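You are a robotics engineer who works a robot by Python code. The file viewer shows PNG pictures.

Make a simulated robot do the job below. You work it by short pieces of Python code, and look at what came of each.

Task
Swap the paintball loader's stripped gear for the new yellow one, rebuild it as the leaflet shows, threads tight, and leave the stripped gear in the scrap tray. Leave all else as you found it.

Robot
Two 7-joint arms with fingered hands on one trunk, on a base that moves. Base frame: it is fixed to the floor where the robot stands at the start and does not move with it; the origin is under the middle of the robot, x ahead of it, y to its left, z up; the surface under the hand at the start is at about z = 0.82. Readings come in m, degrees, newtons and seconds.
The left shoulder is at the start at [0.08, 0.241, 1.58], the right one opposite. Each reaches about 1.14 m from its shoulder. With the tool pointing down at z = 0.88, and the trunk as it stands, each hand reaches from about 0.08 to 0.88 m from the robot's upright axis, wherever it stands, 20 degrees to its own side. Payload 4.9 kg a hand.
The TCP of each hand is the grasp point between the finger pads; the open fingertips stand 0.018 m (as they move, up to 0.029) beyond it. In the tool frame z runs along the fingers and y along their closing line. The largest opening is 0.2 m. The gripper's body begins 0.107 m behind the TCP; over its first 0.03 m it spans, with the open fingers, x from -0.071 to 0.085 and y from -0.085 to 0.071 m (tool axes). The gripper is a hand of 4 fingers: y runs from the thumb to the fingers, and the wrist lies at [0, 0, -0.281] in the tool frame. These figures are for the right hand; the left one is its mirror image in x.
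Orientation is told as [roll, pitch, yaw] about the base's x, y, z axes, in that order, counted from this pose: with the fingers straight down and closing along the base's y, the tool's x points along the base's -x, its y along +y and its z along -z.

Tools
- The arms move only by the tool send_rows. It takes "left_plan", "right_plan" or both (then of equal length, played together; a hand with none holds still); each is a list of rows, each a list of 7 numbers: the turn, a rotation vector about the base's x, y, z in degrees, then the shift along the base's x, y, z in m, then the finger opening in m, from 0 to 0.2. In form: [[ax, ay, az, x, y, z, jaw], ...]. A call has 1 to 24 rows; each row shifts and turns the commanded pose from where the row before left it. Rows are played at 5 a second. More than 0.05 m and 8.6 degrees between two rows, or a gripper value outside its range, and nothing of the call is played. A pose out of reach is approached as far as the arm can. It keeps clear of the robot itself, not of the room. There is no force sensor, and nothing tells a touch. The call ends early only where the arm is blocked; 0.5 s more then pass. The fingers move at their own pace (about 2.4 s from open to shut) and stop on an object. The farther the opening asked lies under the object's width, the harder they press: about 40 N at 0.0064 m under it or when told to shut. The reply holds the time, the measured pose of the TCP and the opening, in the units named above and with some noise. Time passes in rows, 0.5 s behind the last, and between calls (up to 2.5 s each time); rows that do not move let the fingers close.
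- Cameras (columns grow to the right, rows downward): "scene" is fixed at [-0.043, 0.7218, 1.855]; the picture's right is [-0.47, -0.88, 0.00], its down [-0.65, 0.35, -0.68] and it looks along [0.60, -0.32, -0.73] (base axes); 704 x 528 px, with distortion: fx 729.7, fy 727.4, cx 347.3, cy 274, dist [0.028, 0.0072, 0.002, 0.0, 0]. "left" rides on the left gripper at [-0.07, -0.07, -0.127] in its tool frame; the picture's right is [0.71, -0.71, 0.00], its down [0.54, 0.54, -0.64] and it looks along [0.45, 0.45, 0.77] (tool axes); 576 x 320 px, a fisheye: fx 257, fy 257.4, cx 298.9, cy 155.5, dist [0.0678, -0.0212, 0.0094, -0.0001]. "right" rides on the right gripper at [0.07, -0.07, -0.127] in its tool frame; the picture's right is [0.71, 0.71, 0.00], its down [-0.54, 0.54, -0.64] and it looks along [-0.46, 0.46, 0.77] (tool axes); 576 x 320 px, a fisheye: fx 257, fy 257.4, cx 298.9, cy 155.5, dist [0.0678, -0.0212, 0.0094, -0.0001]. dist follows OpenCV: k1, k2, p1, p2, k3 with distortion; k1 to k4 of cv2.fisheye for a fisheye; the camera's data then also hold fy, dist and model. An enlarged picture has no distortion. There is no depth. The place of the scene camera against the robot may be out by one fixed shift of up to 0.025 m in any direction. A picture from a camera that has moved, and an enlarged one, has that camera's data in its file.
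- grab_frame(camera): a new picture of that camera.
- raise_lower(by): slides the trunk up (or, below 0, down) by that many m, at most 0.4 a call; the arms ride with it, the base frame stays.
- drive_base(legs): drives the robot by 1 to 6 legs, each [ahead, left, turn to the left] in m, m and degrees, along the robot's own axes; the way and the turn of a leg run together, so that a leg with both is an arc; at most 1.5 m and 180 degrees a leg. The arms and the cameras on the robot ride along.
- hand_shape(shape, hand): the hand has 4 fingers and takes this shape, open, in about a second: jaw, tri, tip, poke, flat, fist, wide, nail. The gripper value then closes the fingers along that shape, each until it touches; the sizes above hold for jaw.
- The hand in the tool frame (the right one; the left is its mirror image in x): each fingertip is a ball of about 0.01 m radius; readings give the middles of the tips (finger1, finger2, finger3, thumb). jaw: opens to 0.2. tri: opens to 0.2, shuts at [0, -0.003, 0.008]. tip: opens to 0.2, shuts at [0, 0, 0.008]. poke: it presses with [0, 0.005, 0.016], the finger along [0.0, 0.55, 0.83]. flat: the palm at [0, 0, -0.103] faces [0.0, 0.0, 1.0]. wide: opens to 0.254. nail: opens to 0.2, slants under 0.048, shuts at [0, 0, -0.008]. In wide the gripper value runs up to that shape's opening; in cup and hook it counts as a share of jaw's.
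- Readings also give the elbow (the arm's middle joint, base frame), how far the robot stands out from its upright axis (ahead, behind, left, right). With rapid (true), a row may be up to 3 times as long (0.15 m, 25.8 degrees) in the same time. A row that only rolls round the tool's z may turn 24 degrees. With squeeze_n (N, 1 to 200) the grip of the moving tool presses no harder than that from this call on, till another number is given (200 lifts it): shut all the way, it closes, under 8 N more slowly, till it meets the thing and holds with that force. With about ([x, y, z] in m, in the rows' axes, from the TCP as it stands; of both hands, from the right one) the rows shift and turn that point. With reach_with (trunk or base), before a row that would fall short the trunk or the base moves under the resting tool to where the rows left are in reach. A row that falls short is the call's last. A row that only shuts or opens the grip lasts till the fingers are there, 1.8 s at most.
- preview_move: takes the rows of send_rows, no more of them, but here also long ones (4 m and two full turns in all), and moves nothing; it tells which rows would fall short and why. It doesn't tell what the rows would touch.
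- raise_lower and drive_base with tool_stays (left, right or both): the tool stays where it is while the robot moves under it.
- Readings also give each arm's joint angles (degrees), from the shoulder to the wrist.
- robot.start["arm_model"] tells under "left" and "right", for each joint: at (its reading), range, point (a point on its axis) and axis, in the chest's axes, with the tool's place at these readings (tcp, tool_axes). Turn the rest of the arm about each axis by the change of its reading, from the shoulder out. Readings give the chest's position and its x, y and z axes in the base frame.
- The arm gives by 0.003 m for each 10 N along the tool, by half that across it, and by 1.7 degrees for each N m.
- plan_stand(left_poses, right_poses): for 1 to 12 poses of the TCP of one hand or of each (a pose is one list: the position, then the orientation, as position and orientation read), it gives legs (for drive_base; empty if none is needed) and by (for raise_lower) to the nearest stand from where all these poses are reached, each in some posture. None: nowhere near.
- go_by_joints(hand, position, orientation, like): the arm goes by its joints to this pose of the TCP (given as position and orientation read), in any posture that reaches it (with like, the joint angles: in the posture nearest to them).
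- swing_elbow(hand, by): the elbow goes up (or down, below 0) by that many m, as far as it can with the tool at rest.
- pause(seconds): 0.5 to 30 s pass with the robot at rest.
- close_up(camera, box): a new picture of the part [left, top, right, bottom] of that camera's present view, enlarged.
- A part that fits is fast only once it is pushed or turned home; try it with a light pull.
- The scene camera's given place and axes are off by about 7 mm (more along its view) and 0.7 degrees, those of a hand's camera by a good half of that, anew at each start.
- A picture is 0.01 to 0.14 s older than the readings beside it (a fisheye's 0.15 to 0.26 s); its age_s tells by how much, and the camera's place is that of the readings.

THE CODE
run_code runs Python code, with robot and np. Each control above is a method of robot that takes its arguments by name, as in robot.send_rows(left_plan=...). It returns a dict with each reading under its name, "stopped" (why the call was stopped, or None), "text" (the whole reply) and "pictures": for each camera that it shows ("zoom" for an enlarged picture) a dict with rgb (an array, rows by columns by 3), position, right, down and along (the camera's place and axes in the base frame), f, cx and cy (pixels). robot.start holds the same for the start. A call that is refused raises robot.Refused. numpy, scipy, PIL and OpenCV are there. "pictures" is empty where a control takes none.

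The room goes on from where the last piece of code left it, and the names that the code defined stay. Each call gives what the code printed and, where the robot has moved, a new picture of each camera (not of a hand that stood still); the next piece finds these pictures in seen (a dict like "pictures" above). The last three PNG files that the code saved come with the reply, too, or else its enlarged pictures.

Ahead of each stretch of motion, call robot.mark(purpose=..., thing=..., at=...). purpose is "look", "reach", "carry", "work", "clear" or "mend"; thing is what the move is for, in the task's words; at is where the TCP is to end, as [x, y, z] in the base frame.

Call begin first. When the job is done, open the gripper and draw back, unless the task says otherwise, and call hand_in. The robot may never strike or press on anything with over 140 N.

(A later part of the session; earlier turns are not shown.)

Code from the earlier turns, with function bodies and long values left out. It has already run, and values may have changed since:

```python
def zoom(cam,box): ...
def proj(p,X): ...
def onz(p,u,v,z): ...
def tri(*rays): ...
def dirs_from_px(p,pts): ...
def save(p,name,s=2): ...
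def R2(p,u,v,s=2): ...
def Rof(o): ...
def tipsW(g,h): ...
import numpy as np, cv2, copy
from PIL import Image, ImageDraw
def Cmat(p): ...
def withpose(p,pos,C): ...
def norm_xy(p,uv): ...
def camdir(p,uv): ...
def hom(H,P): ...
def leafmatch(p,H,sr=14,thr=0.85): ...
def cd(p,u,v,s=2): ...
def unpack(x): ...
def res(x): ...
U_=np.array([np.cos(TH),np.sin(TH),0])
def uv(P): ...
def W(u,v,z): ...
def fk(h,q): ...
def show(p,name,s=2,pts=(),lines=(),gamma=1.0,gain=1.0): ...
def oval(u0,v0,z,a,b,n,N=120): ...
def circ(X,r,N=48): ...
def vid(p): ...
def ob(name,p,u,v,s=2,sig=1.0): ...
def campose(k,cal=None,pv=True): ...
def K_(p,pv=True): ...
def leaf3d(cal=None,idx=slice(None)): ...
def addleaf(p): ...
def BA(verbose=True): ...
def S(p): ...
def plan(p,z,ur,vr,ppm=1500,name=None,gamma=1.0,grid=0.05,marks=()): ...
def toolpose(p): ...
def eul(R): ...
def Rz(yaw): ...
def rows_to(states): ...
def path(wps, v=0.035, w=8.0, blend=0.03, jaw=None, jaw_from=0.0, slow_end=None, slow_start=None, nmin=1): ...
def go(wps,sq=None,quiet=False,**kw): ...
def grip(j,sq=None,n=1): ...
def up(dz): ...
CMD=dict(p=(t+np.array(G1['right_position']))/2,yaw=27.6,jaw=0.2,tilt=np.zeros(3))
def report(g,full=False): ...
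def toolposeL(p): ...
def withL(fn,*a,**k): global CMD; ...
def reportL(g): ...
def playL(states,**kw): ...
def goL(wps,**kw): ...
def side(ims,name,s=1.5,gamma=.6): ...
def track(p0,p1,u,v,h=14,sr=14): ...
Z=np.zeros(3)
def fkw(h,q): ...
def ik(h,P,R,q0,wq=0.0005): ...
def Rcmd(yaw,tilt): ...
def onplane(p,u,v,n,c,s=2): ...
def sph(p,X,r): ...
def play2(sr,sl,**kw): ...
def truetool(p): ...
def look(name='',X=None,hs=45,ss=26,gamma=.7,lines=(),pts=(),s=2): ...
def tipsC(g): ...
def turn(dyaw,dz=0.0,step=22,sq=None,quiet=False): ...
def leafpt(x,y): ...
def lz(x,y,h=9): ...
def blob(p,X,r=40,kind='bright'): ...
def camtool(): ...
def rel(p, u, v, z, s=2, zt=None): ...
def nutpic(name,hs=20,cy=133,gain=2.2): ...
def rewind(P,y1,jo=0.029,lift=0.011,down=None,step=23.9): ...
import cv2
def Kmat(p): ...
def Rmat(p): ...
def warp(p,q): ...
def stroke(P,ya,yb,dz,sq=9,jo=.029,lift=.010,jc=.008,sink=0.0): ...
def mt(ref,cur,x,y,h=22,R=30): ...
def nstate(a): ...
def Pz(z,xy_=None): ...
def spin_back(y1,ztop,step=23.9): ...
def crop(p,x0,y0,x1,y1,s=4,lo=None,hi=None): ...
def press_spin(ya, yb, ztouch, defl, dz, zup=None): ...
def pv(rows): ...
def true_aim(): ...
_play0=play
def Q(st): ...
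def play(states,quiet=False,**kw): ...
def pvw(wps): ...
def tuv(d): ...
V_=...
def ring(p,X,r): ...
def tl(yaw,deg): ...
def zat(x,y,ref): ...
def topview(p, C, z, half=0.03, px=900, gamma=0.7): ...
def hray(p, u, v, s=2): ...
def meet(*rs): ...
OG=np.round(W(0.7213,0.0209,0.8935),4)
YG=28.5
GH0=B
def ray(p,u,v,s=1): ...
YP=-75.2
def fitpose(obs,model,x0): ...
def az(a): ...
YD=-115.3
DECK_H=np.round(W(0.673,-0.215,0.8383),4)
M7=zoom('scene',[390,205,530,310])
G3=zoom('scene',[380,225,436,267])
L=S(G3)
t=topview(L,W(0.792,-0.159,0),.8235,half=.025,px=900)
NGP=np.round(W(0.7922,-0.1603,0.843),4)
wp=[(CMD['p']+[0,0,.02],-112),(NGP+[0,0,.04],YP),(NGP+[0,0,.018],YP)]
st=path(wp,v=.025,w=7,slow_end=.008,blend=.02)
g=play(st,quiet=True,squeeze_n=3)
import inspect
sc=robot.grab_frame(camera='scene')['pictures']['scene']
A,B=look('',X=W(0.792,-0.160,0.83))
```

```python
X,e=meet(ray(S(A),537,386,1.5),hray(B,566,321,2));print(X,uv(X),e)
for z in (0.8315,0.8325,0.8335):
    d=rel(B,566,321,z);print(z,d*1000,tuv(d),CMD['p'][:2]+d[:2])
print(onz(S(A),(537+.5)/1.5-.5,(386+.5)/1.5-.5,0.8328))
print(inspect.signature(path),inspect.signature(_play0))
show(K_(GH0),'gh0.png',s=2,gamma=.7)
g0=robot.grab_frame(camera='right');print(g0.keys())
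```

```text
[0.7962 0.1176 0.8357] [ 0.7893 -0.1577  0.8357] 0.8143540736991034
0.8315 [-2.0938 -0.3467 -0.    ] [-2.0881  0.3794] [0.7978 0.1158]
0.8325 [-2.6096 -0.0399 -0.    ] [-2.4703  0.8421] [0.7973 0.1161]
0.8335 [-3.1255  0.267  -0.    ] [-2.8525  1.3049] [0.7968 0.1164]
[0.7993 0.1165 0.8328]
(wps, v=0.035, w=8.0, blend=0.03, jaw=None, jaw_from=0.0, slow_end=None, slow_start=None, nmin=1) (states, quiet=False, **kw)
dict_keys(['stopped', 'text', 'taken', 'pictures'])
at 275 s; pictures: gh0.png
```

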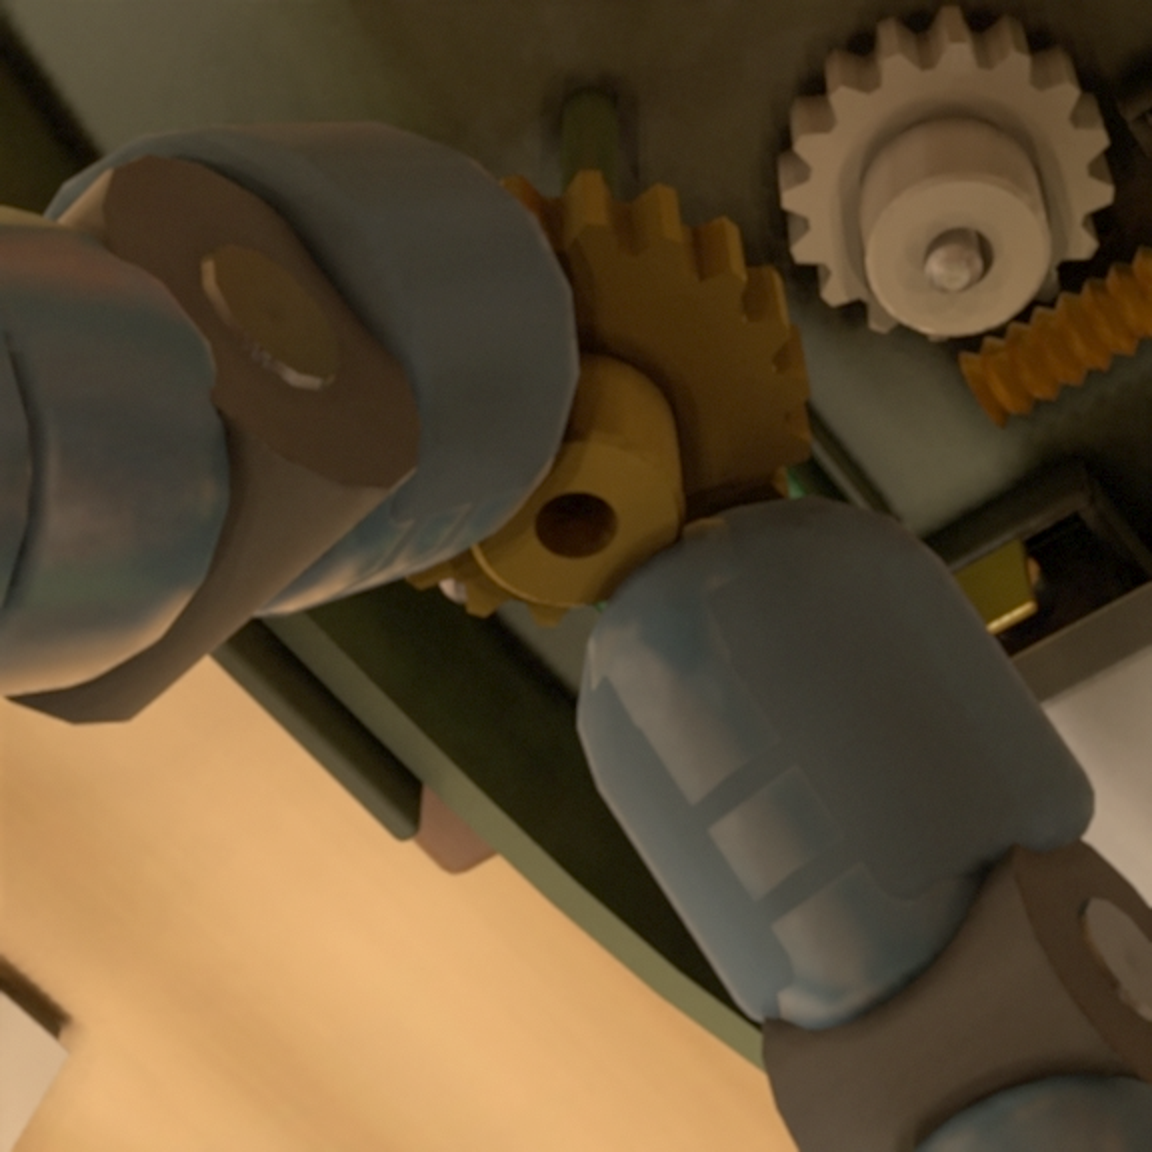

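```python
NGP=np.array([0.7974,0.1161,0.8405])
robot.mark(purpose='reach',thing='new yellow gear',at=NGP.tolist())
P1=np.array([*NGP[:2],0.8465])
g=play([(np.array([0.7980,0.1161,0.854]),YP,0.019,Z),(np.array([*NGP[:2],0.849]),YP,0.019,Z),(P1,YP,0.019,Z)],squeeze_n=3,quiet=True);report(g)
A,B=look('',X=W(0.790,-0.159,0.83))
```

```text
t 276.3 stop None | cmd [0.7974 0.1161 0.8465] yaw -75.2 | read-cmd [-0.9 -0.1  0.1] ori [0.1, 0.1, -74.9] open 0.0188 | cam-cmd [0.8 0.1 1.4] [  0.     0.09 -74.87]
   q [-40.9, 24.8, 66.7, 77.8, -22.5, -88.1, -10.5] tips [[0.144, 0.0011, -0.0116], [0.0002, 0.0197, 0.0076], [-0.1441, -0.0001, -0.0112], [-0.0005, -0.0198, 0.0085]]
at 276 s; pictures: scene, right, s.png, h.png
```

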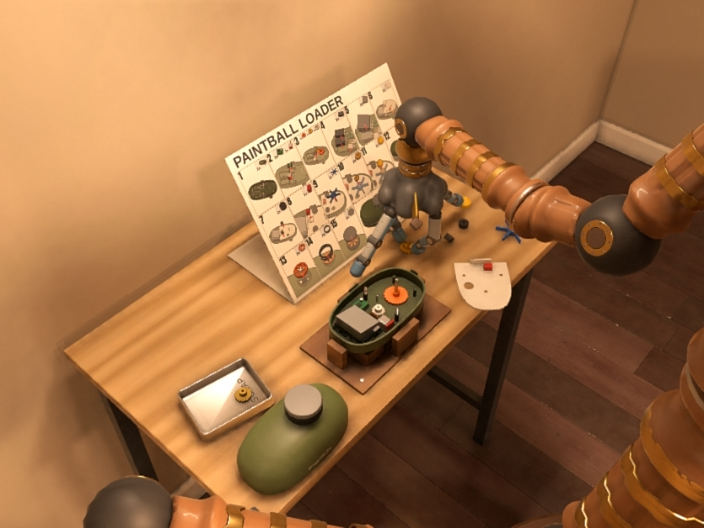

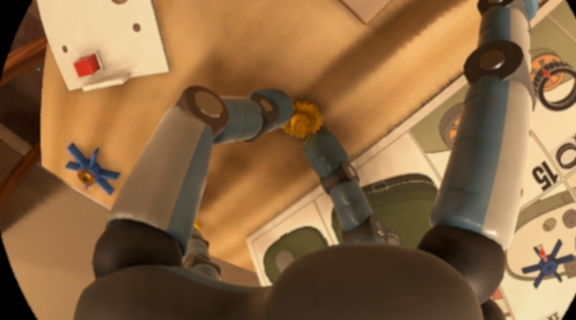

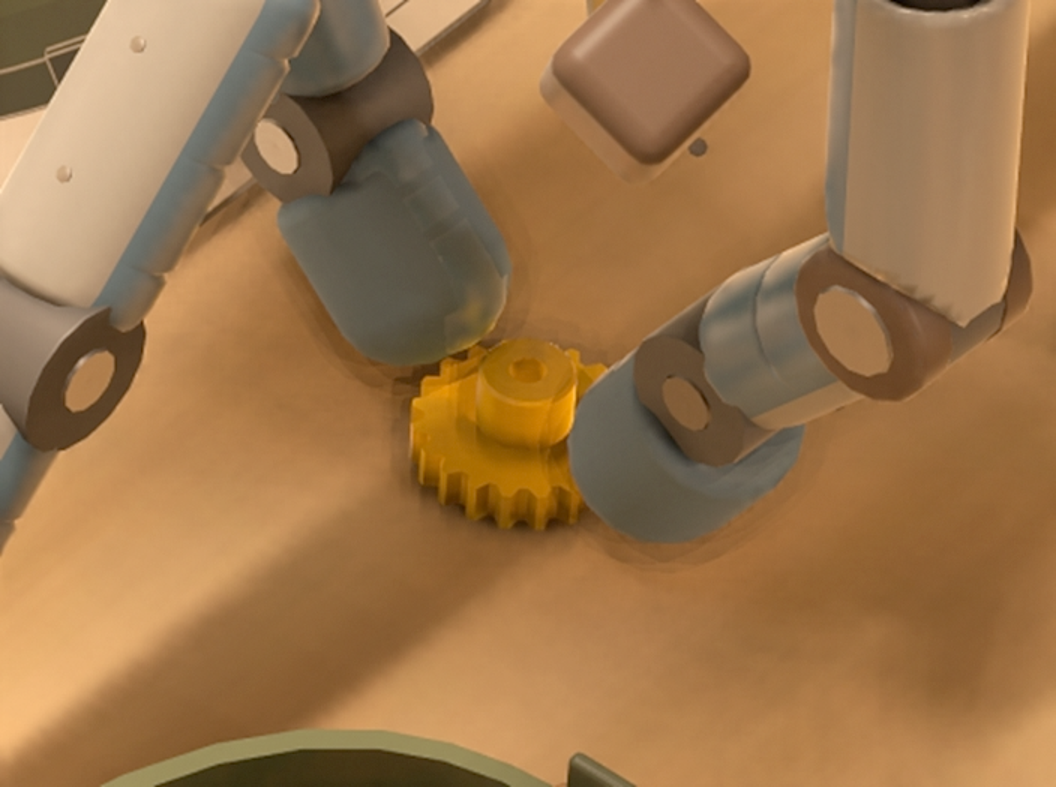

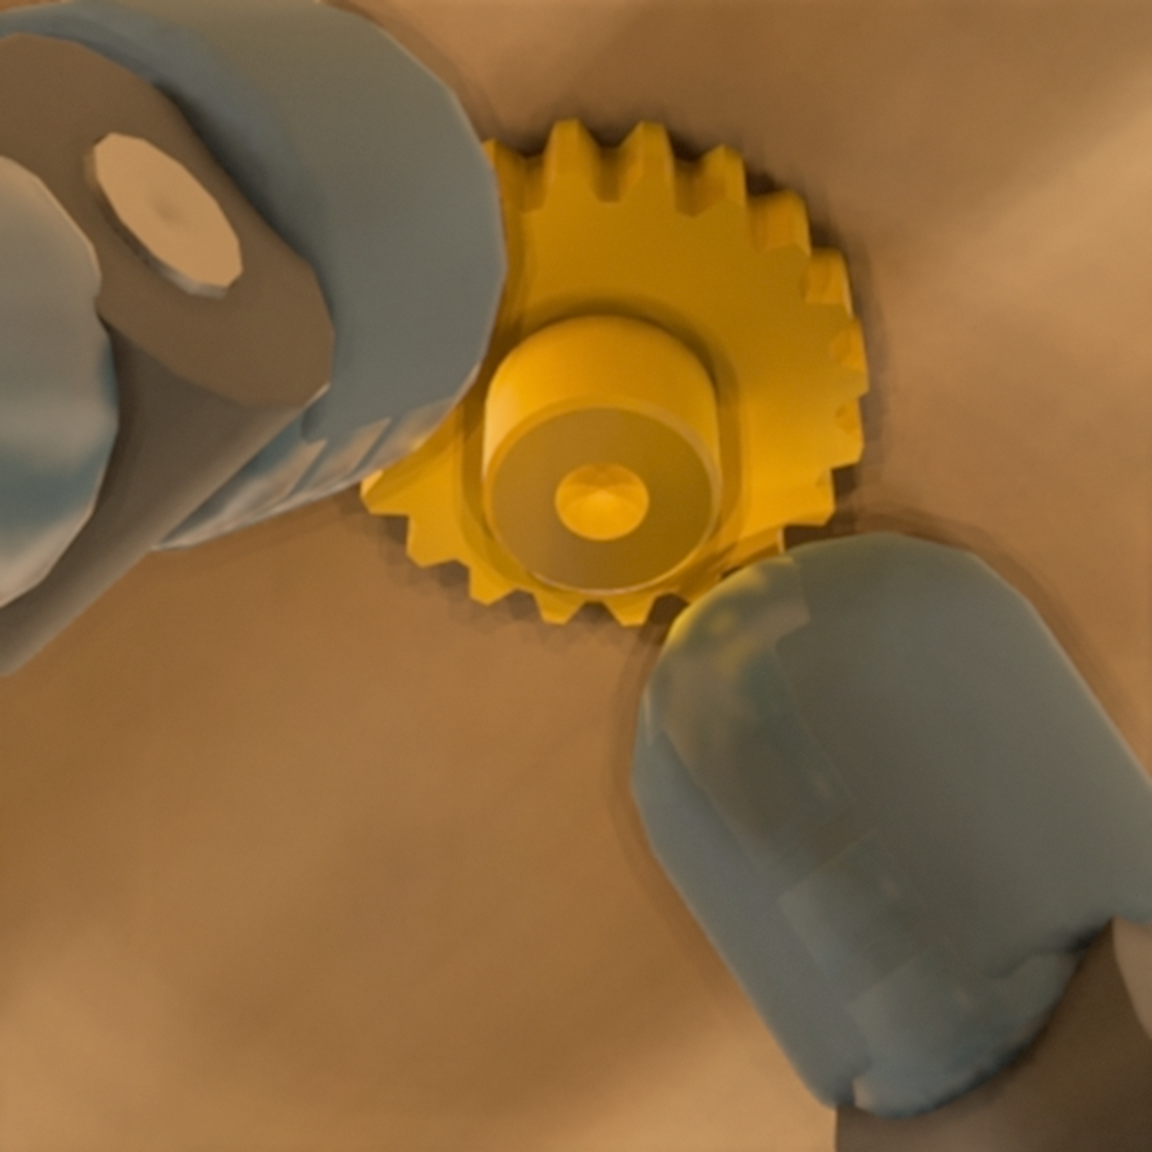

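```python
for z in (0.8315,0.8325,0.8335,0.8355):
    d=rel(B,602,501,z);R=Rcmd(YP,Z);print(z,d*1000,'tool xy',(R.T@d)[:2]*1000)
R=Rcmd(YP,Z);c=CMD['p']+[0,0,-0.010]
b1=c+R@[0,.0197,0];b2=c-R@[0,.0197,0]
show(S(A),'s.png',s=1.5,gamma=.7,lines=[ring(S(A),b1,.012),ring(S(A),b2,.012)],pts=[np.array([*CMD['p'][:2],0.8327]),b1,b2])
```

```text
0.8315 [ 1.0005  0.1848 -0.    ] tool xy [-0.0769  1.0145]
0.8325 [ 0.4107  0.5191 -0.    ] tool xy [0.3969 0.5297]
0.8335 [-0.179   0.8533 -0.    ] tool xy [0.8708 0.0449]
0.8355 [-1.3586  1.5218 -0.    ] tool xy [ 1.8184 -0.9247]
at 276 s; pictures: s.png
```

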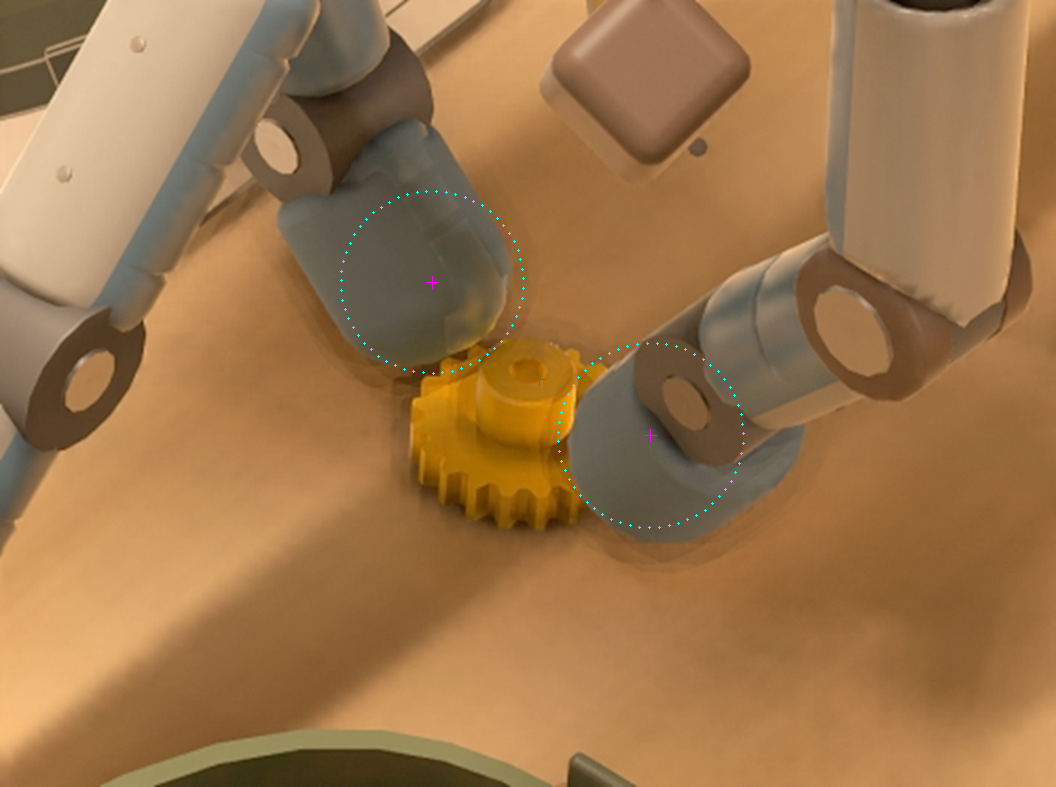

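```python
xy=np.array([0.7980,0.1165]);NGP=Pz(0.8405)
robot.mark(purpose='reach',thing='new yellow gear',at=NGP.tolist())
g=play([(Pz(0.8445),YP,0.015,Z),(Pz(0.8425),YP,0.010,Z),(Pz(0.8405),YP,0.010,Z)],squeeze_n=3,quiet=True);report(g)
A,B=look('',X=W(0.790,-0.159,0.83))
```

```text
t 277.3 stop None | cmd [0.798  0.1165 0.8405] yaw -75.2 | read-cmd [0.5 0.3 2.3] ori [0.2, 0.0, -74.8] open 0.0158 | cam-cmd [1.1 0.8 2.7] [  0.16  -0.02 -74.81]
   q [-40.9, 25.5, 67.8, 76.7, -23.4, -86.9, -11.0] tips [[0.1381, -0.0001, -0.0065], [-0.0002, 0.0135, 0.0056], [-0.1369, -0.0002, -0.005], [0.0003, -0.0162, 0.0072]]
at 277 s; pictures: scene, right, s.png, h.png
```

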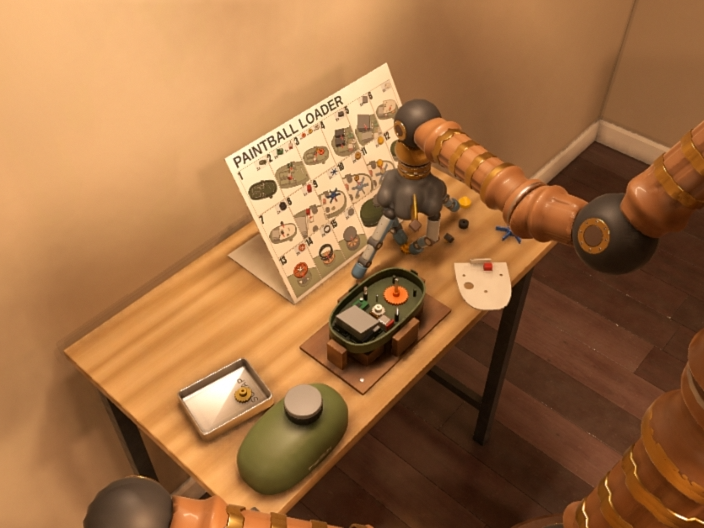

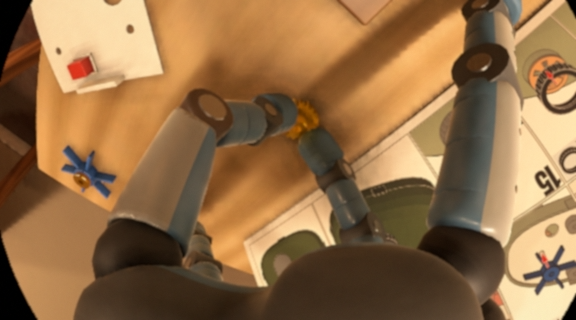

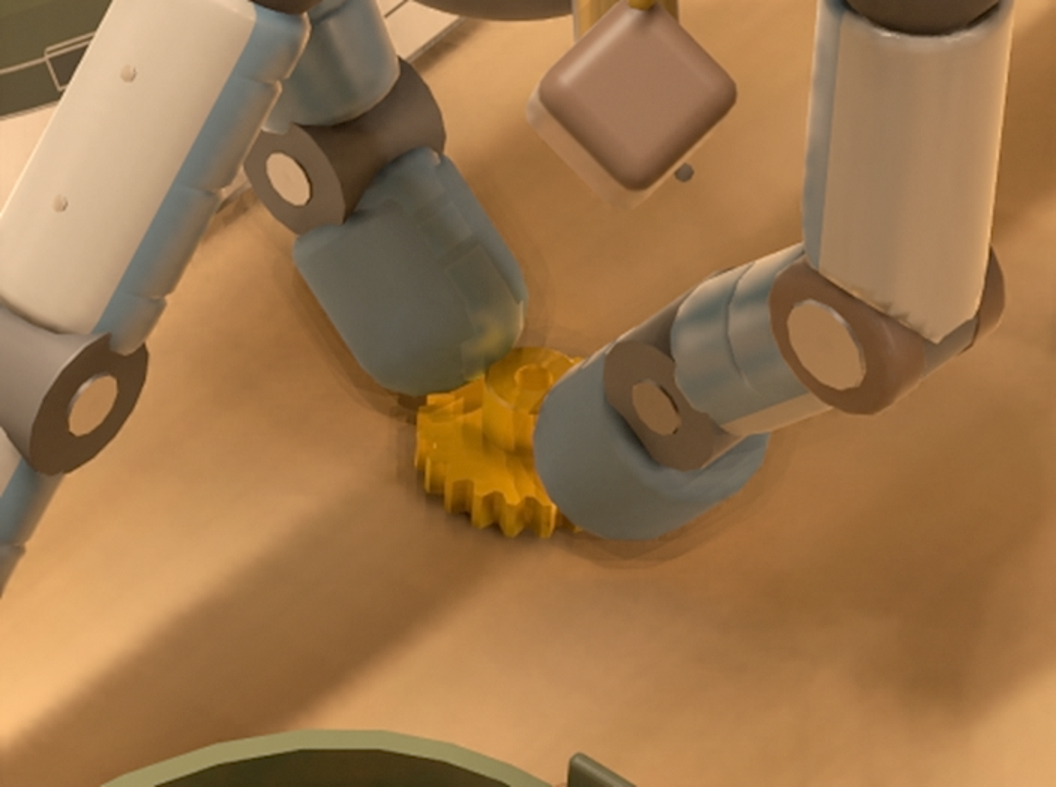

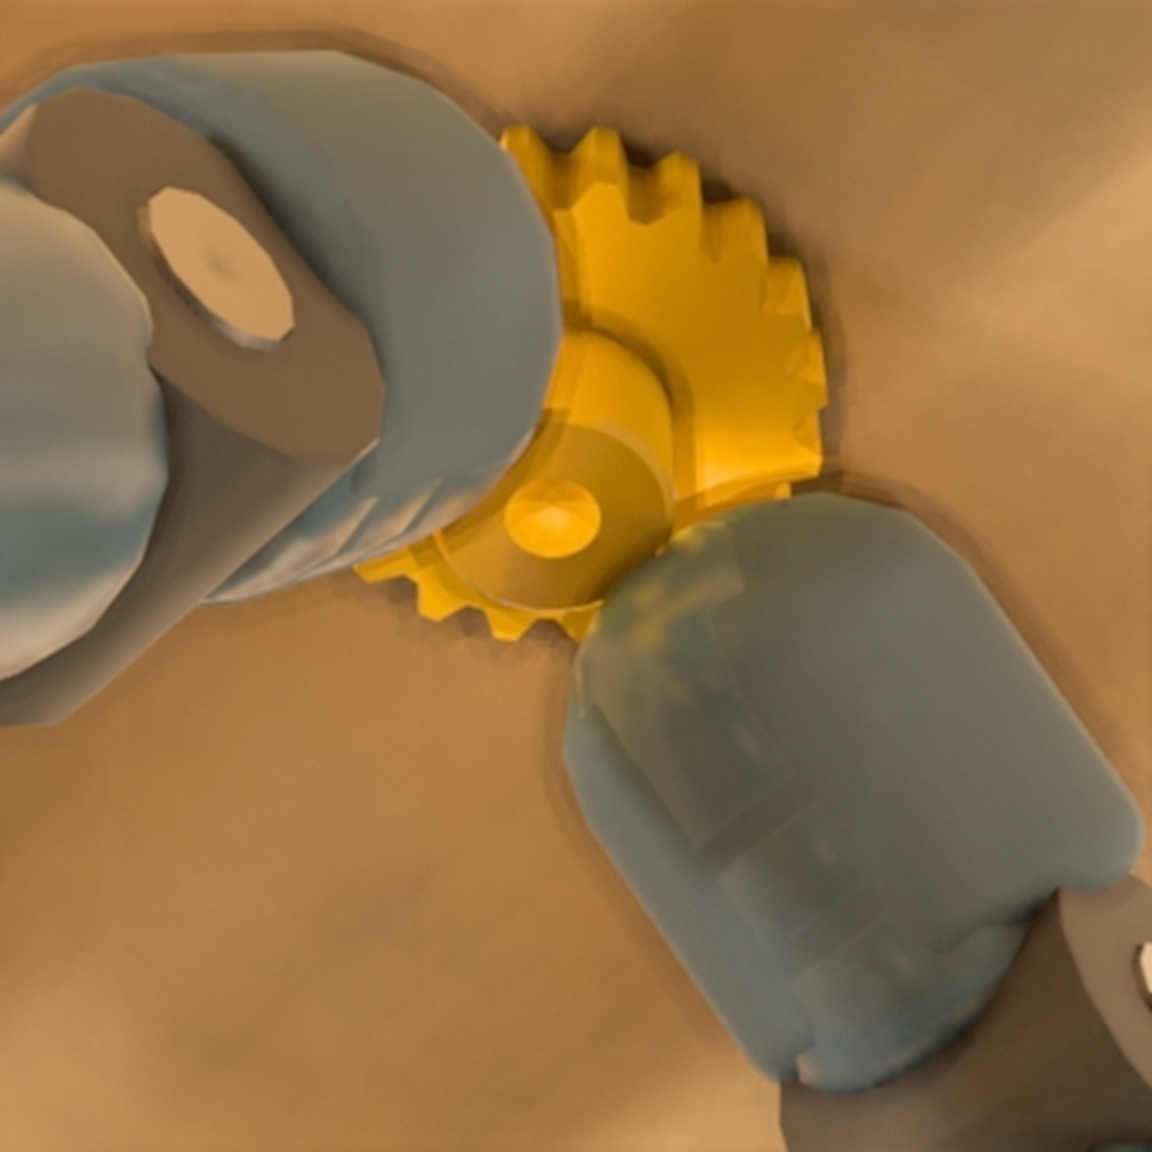

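```python
robot.mark(purpose='carry',thing='new yellow gear',at=[OG[0],OG[1],0.89])
g=play([(Pz(z),YP,0.010,Z) for z in (0.8425,0.8455,0.850,0.857,0.867)],squeeze_n=3,quiet=True);report(g)
A,B=look('',X=CMD['p']-[0,0,.012])
```

```text
t 278.8 stop None | cmd [0.798  0.1165 0.867 ] yaw -75.2 | read-cmd [1.3 0.2 0.6] ori [0.1, 0.0, -74.8] open 0.0159 | cam-cmd [ 2.5 -0.1  2.9] [  0.09   0.05 -74.73]
   q [-41.8, 25.4, 67.5, 80.4, -23.2, -90.5, -11.3] tips [[0.1316, 0.0003, -0.0023], [0.0008, 0.0141, 0.0063], [-0.1322, 0.0002, -0.0024], [0.0003, -0.0162, 0.0072]]
at 279 s; pictures: scene, right, s.png, h.png
```

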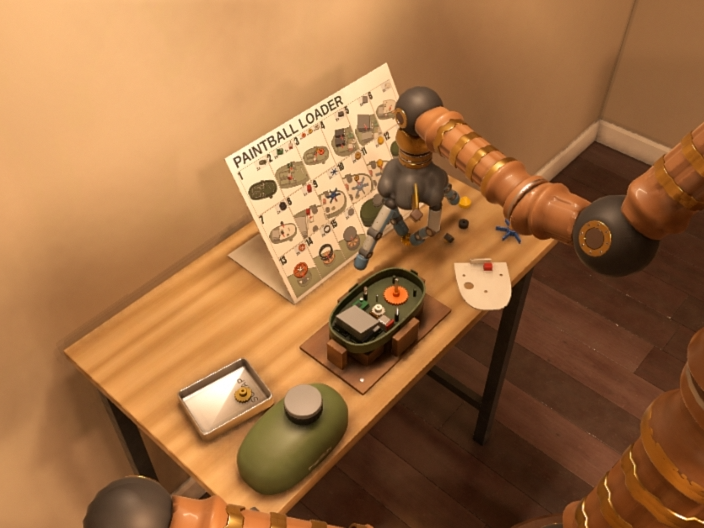

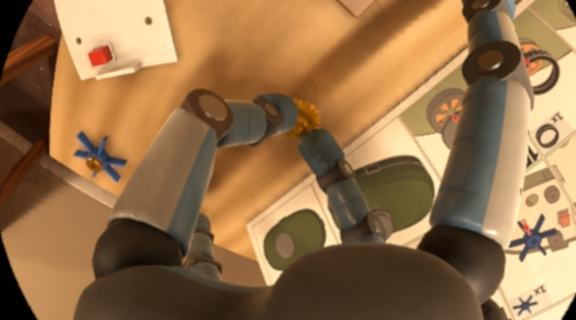

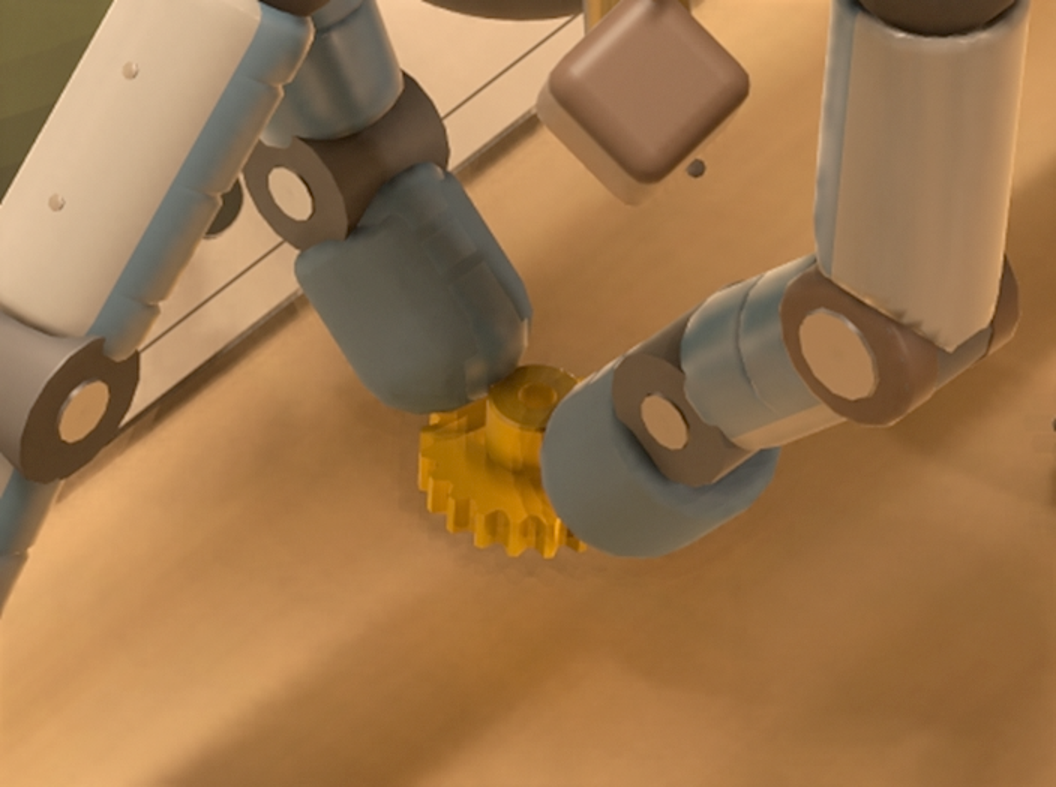

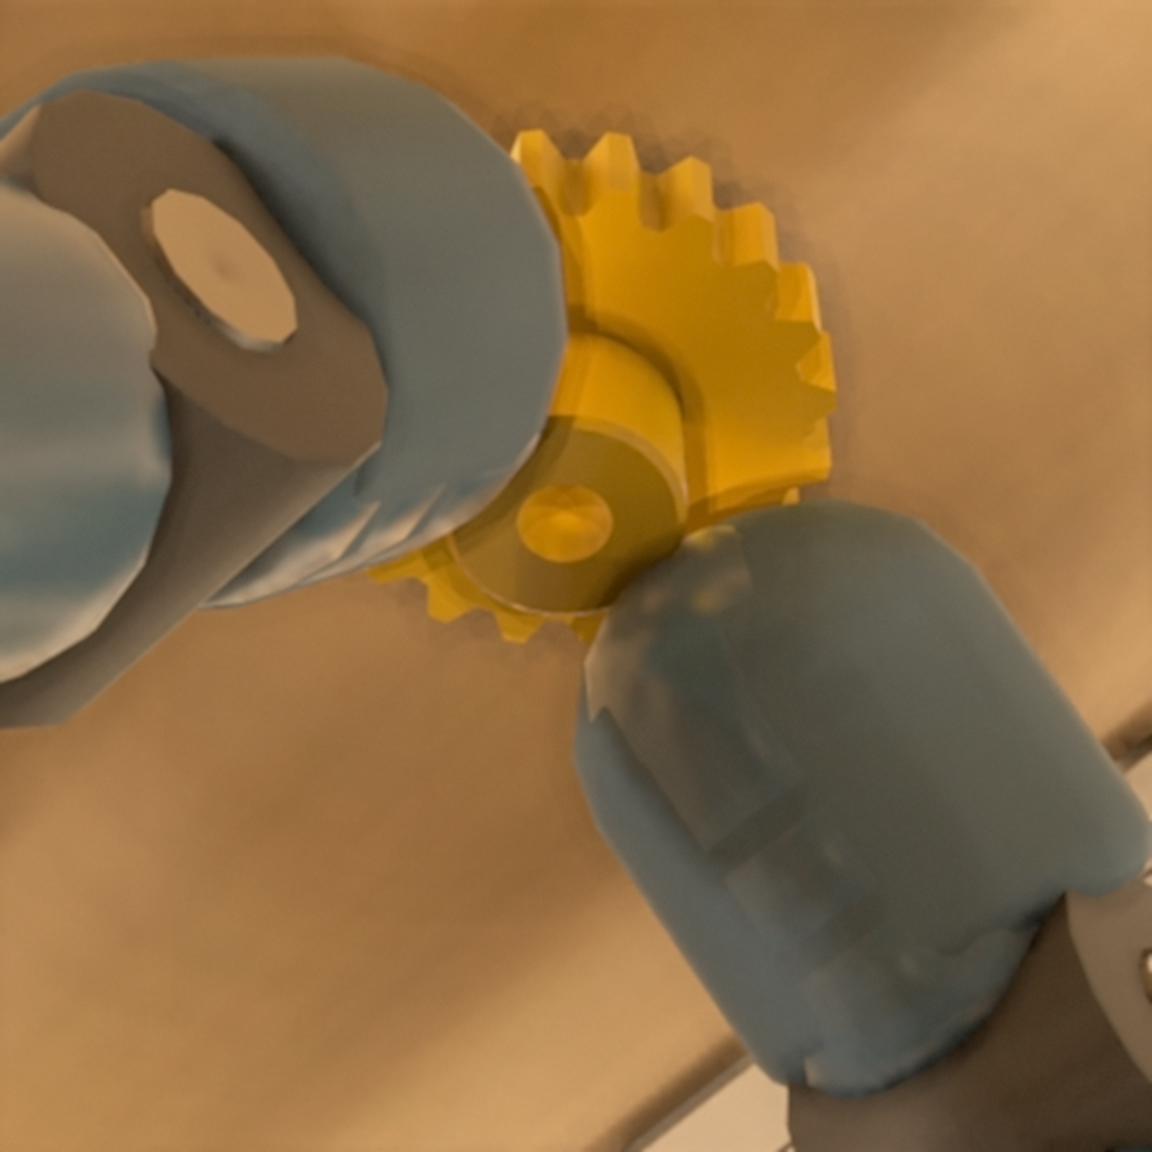

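```python
GN0=B
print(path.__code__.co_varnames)
wps=[(W(0.787,-0.157,0.905),-75.2),(W(0.76,-0.115,0.948),-50),(W(0.7235,0.012,0.950),25),(np.array([OG[0],OG[1],0.927]),YG)]
try:
    st=path(wps,v=.035,w=8,blend=.03,slow_end=None)
    for s in st: print(np.round(uv(s[0]),4),round(s[1],1),s[2],s[3])
except Exception as e: print(repr(e))
print(uv(OG))
```

```text
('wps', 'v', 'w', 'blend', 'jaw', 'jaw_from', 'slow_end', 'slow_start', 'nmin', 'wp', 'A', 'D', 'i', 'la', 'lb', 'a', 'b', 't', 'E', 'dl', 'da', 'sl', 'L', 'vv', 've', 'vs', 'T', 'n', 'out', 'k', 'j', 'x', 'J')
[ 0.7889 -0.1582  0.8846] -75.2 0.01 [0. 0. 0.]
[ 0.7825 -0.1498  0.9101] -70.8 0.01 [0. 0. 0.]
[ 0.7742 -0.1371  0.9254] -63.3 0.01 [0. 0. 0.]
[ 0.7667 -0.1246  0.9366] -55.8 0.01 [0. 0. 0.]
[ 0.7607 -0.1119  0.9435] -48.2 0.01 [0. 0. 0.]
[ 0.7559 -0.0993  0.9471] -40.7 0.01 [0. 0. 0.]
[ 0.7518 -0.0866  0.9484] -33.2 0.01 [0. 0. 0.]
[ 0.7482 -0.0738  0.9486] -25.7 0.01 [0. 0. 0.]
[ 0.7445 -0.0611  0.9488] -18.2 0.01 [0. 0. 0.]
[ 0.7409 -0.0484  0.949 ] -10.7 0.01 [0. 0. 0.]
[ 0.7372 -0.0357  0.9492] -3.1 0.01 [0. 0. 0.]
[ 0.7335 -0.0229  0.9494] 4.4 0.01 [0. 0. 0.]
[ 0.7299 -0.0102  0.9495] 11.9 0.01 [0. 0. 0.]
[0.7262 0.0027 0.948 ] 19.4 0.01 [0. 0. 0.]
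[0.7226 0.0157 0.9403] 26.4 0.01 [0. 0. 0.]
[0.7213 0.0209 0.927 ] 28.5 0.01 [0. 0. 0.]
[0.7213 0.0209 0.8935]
at 279 s; pictures: none, as the robot has not moved
```

```python
robot.mark(purpose='carry',thing='new yellow gear',at=[OG[0],OG[1],0.89])
st=path(wps,v=.03,w=8,blend=.03)
g=play(st,squeeze_n=3,quiet=True);report(g)
A,B=look('',X=W(0.7217,0.0207,0.895),ss=30)
```

```text
t 282.3 stop None | cmd [0.672  0.2628 0.927 ] yaw 28.5 | read-cmd [ 0.6 -0.5  0.5] ori [0.0, 0.0, 28.8] open 0.0159 | cam-cmd [2. 1. 1.] [-0.14  0.09 28.81]
   q [-51.4, 15.0, 43.9, 92.5, -10.7, -103.1, -85.1] tips [[0.1316, 0.0003, -0.0023], [0.0008, 0.0141, 0.0063], [-0.1322, 0.0002, -0.0024], [0.0003, -0.0162, 0.0072]]
at 282 s; pictures: scene, right, s.png, h.png
```

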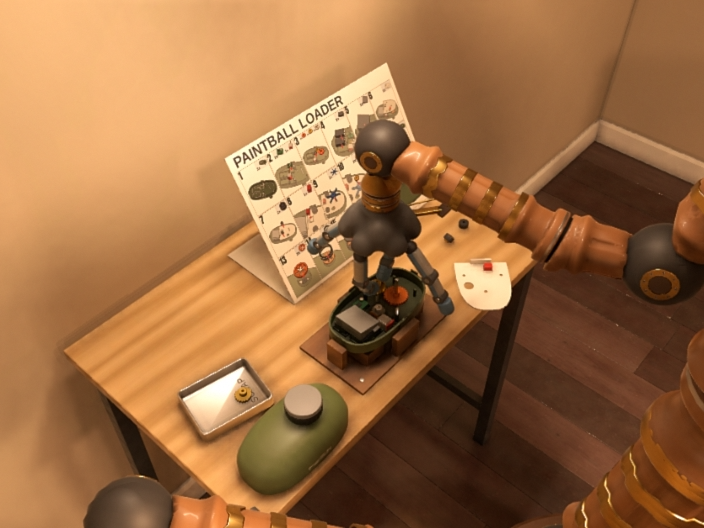

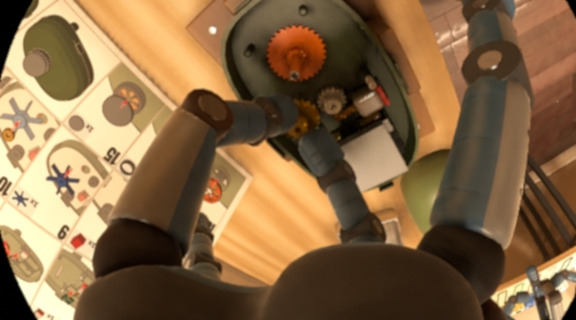

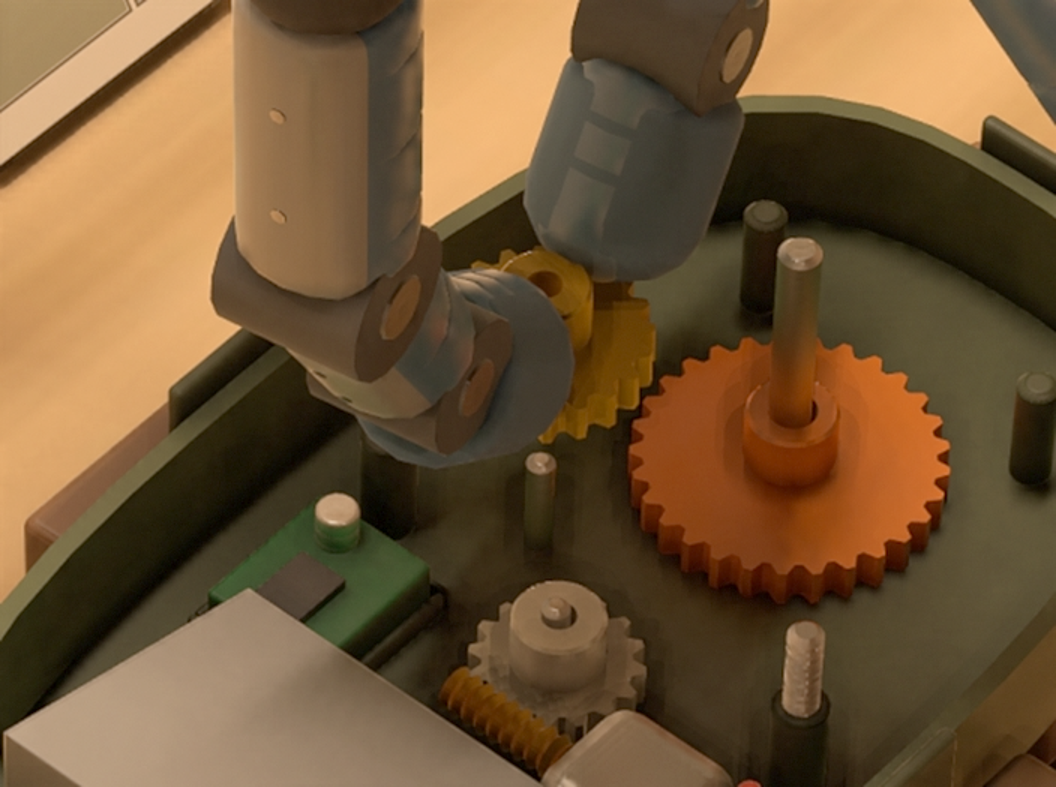

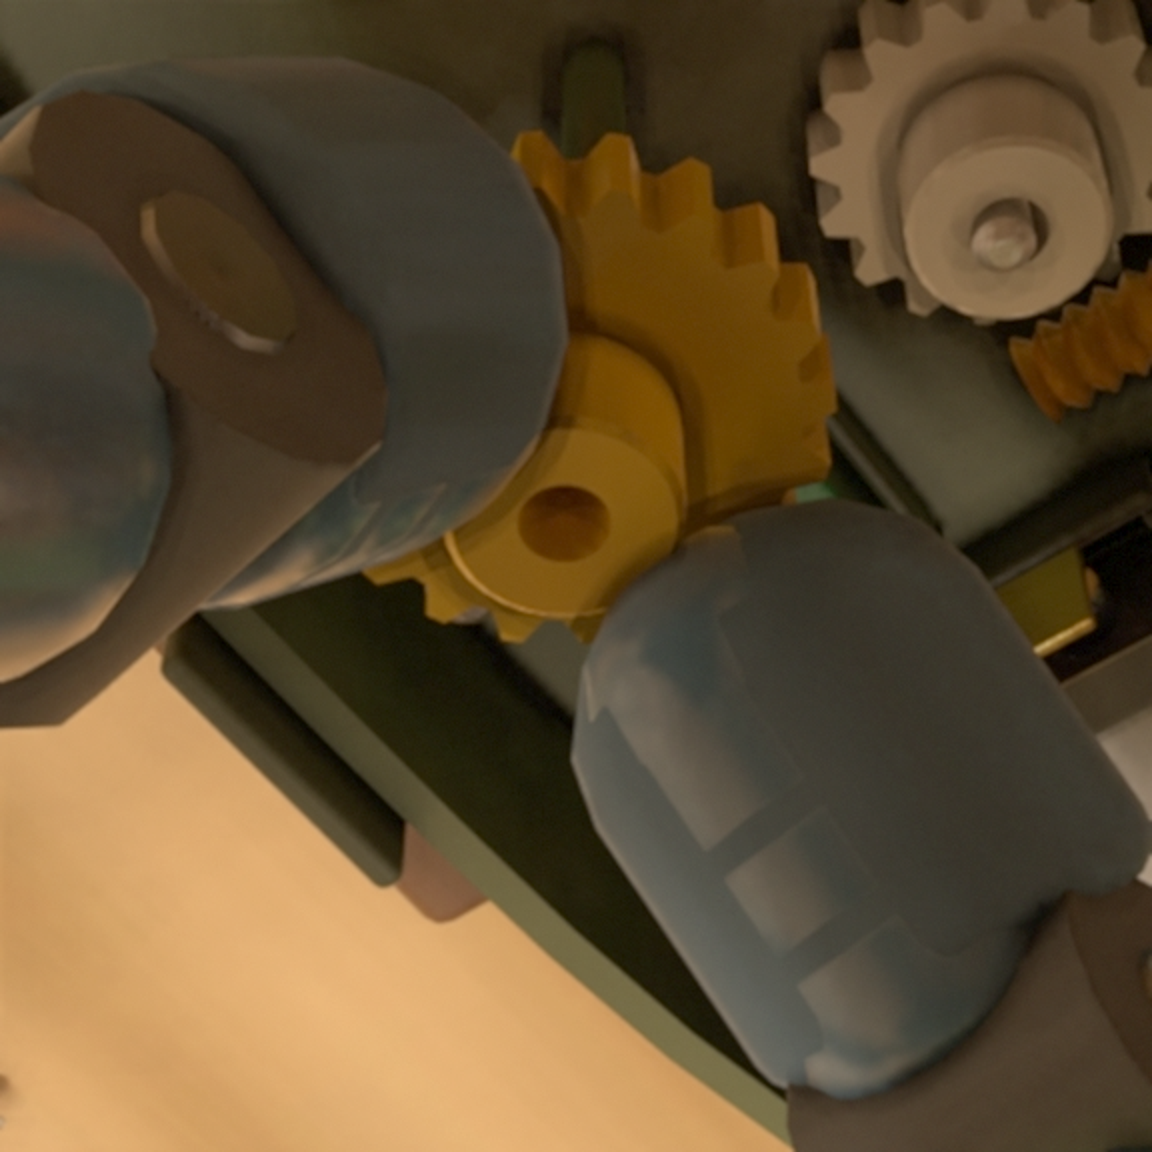

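```python
Xg,e=meet(ray(S(A),546,283,1.5),hray(B,564,523,2));print('gear hole top',Xg,uv(Xg),e)
Xp,e=meet(ray(S(A),538.5,541,1.5),hray(B,593,69,2));print('pin base',Xp,uv(Xp),e)
Xw,e=meet(ray(S(A),555,607,1.5),hray(B,1003,241,2));print('white pin top',Xw,uv(Xw),e)
def sz(p,u,v,z,s=1.5):
    o,d=ray(S(p),u,v,s);return o+d*(z-o[2])/d[2]
def hz(p,u,v,z,s=2):
    o,d=hray(p,u,v,s);return o+d*(z-o[2])/d[2]
print('scene pin top',uv(sz(A,541,461,0.8826)),'base',uv(sz(A,538.5,541,0.8655)))
print('hand pin base',uv(hz(B,593,69,0.8655)),'white',uv(hz(B,1003,241,0.8826)))
for z in (0.916,0.917,0.918):print(z,uv(sz(A,546,283,z)),uv(hz(B,564,523,z)))
```

```text
gear hole top [0.6733 0.2618 0.9165] [0.7222 0.0195 0.9165] 0.30922172090725736
pin base [0.6719 0.2619 0.8659] [0.7208 0.0201 0.8659] 0.5208096827660302
white pin top [0.649  0.2728 0.8813] [0.703  0.038  0.8813] 0.845966272565541
scene pin top [0.7214 0.0204 0.8826] base [0.7217 0.0198 0.8655]
hand pin base [0.7204 0.0201 0.8655] white [0.7019 0.037  0.8826]
0.916 [0.7228 0.0191 0.916 ] [0.722  0.0197 0.916 ]
0.917 [0.7222 0.0198 0.917 ] [0.7216 0.0191 0.917 ]
0.918 [0.7216 0.0205 0.918 ] [0.7212 0.0186 0.918 ]
at 282 s; pictures: none, as the robot has not moved
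```

```python
xy=(np.array([*OG[:2],0])-0.0011*U_+0.0007*V_)[:2]
robot.mark(purpose='carry',thing='new yellow gear',at=[xy[0],xy[1],0.89])
g=play([(Pz(z),YG,0.010,Z) for z in (0.921,0.914,0.9100)],squeeze_n=3,quiet=True);report(g)
A,B=look('',X=W(0.7217,0.0207,0.885),ss=26)
```

```text
t 283.4 stop None | cmd [0.6707 0.2631 0.91  ] yaw 28.5 | read-cmd [ 0.6 -0.5  0.2] ori [-0.1, 0.1, 28.7] open 0.0125 | cam-cmd [-0.1  1.   0.7] [-0.02 -0.01 28.73]
   q [-51.4, 14.4, 43.7, 90.7, -10.1, -100.8, -84.4] tips [[0.1316, 0.0003, -0.0023], [0.0002, 0.0131, 0.0069], [-0.1322, 0.0002, -0.0024], [-0.0006, -0.0146, 0.0079]]
at 283 s; pictures: scene, right, s.png, h.png
```

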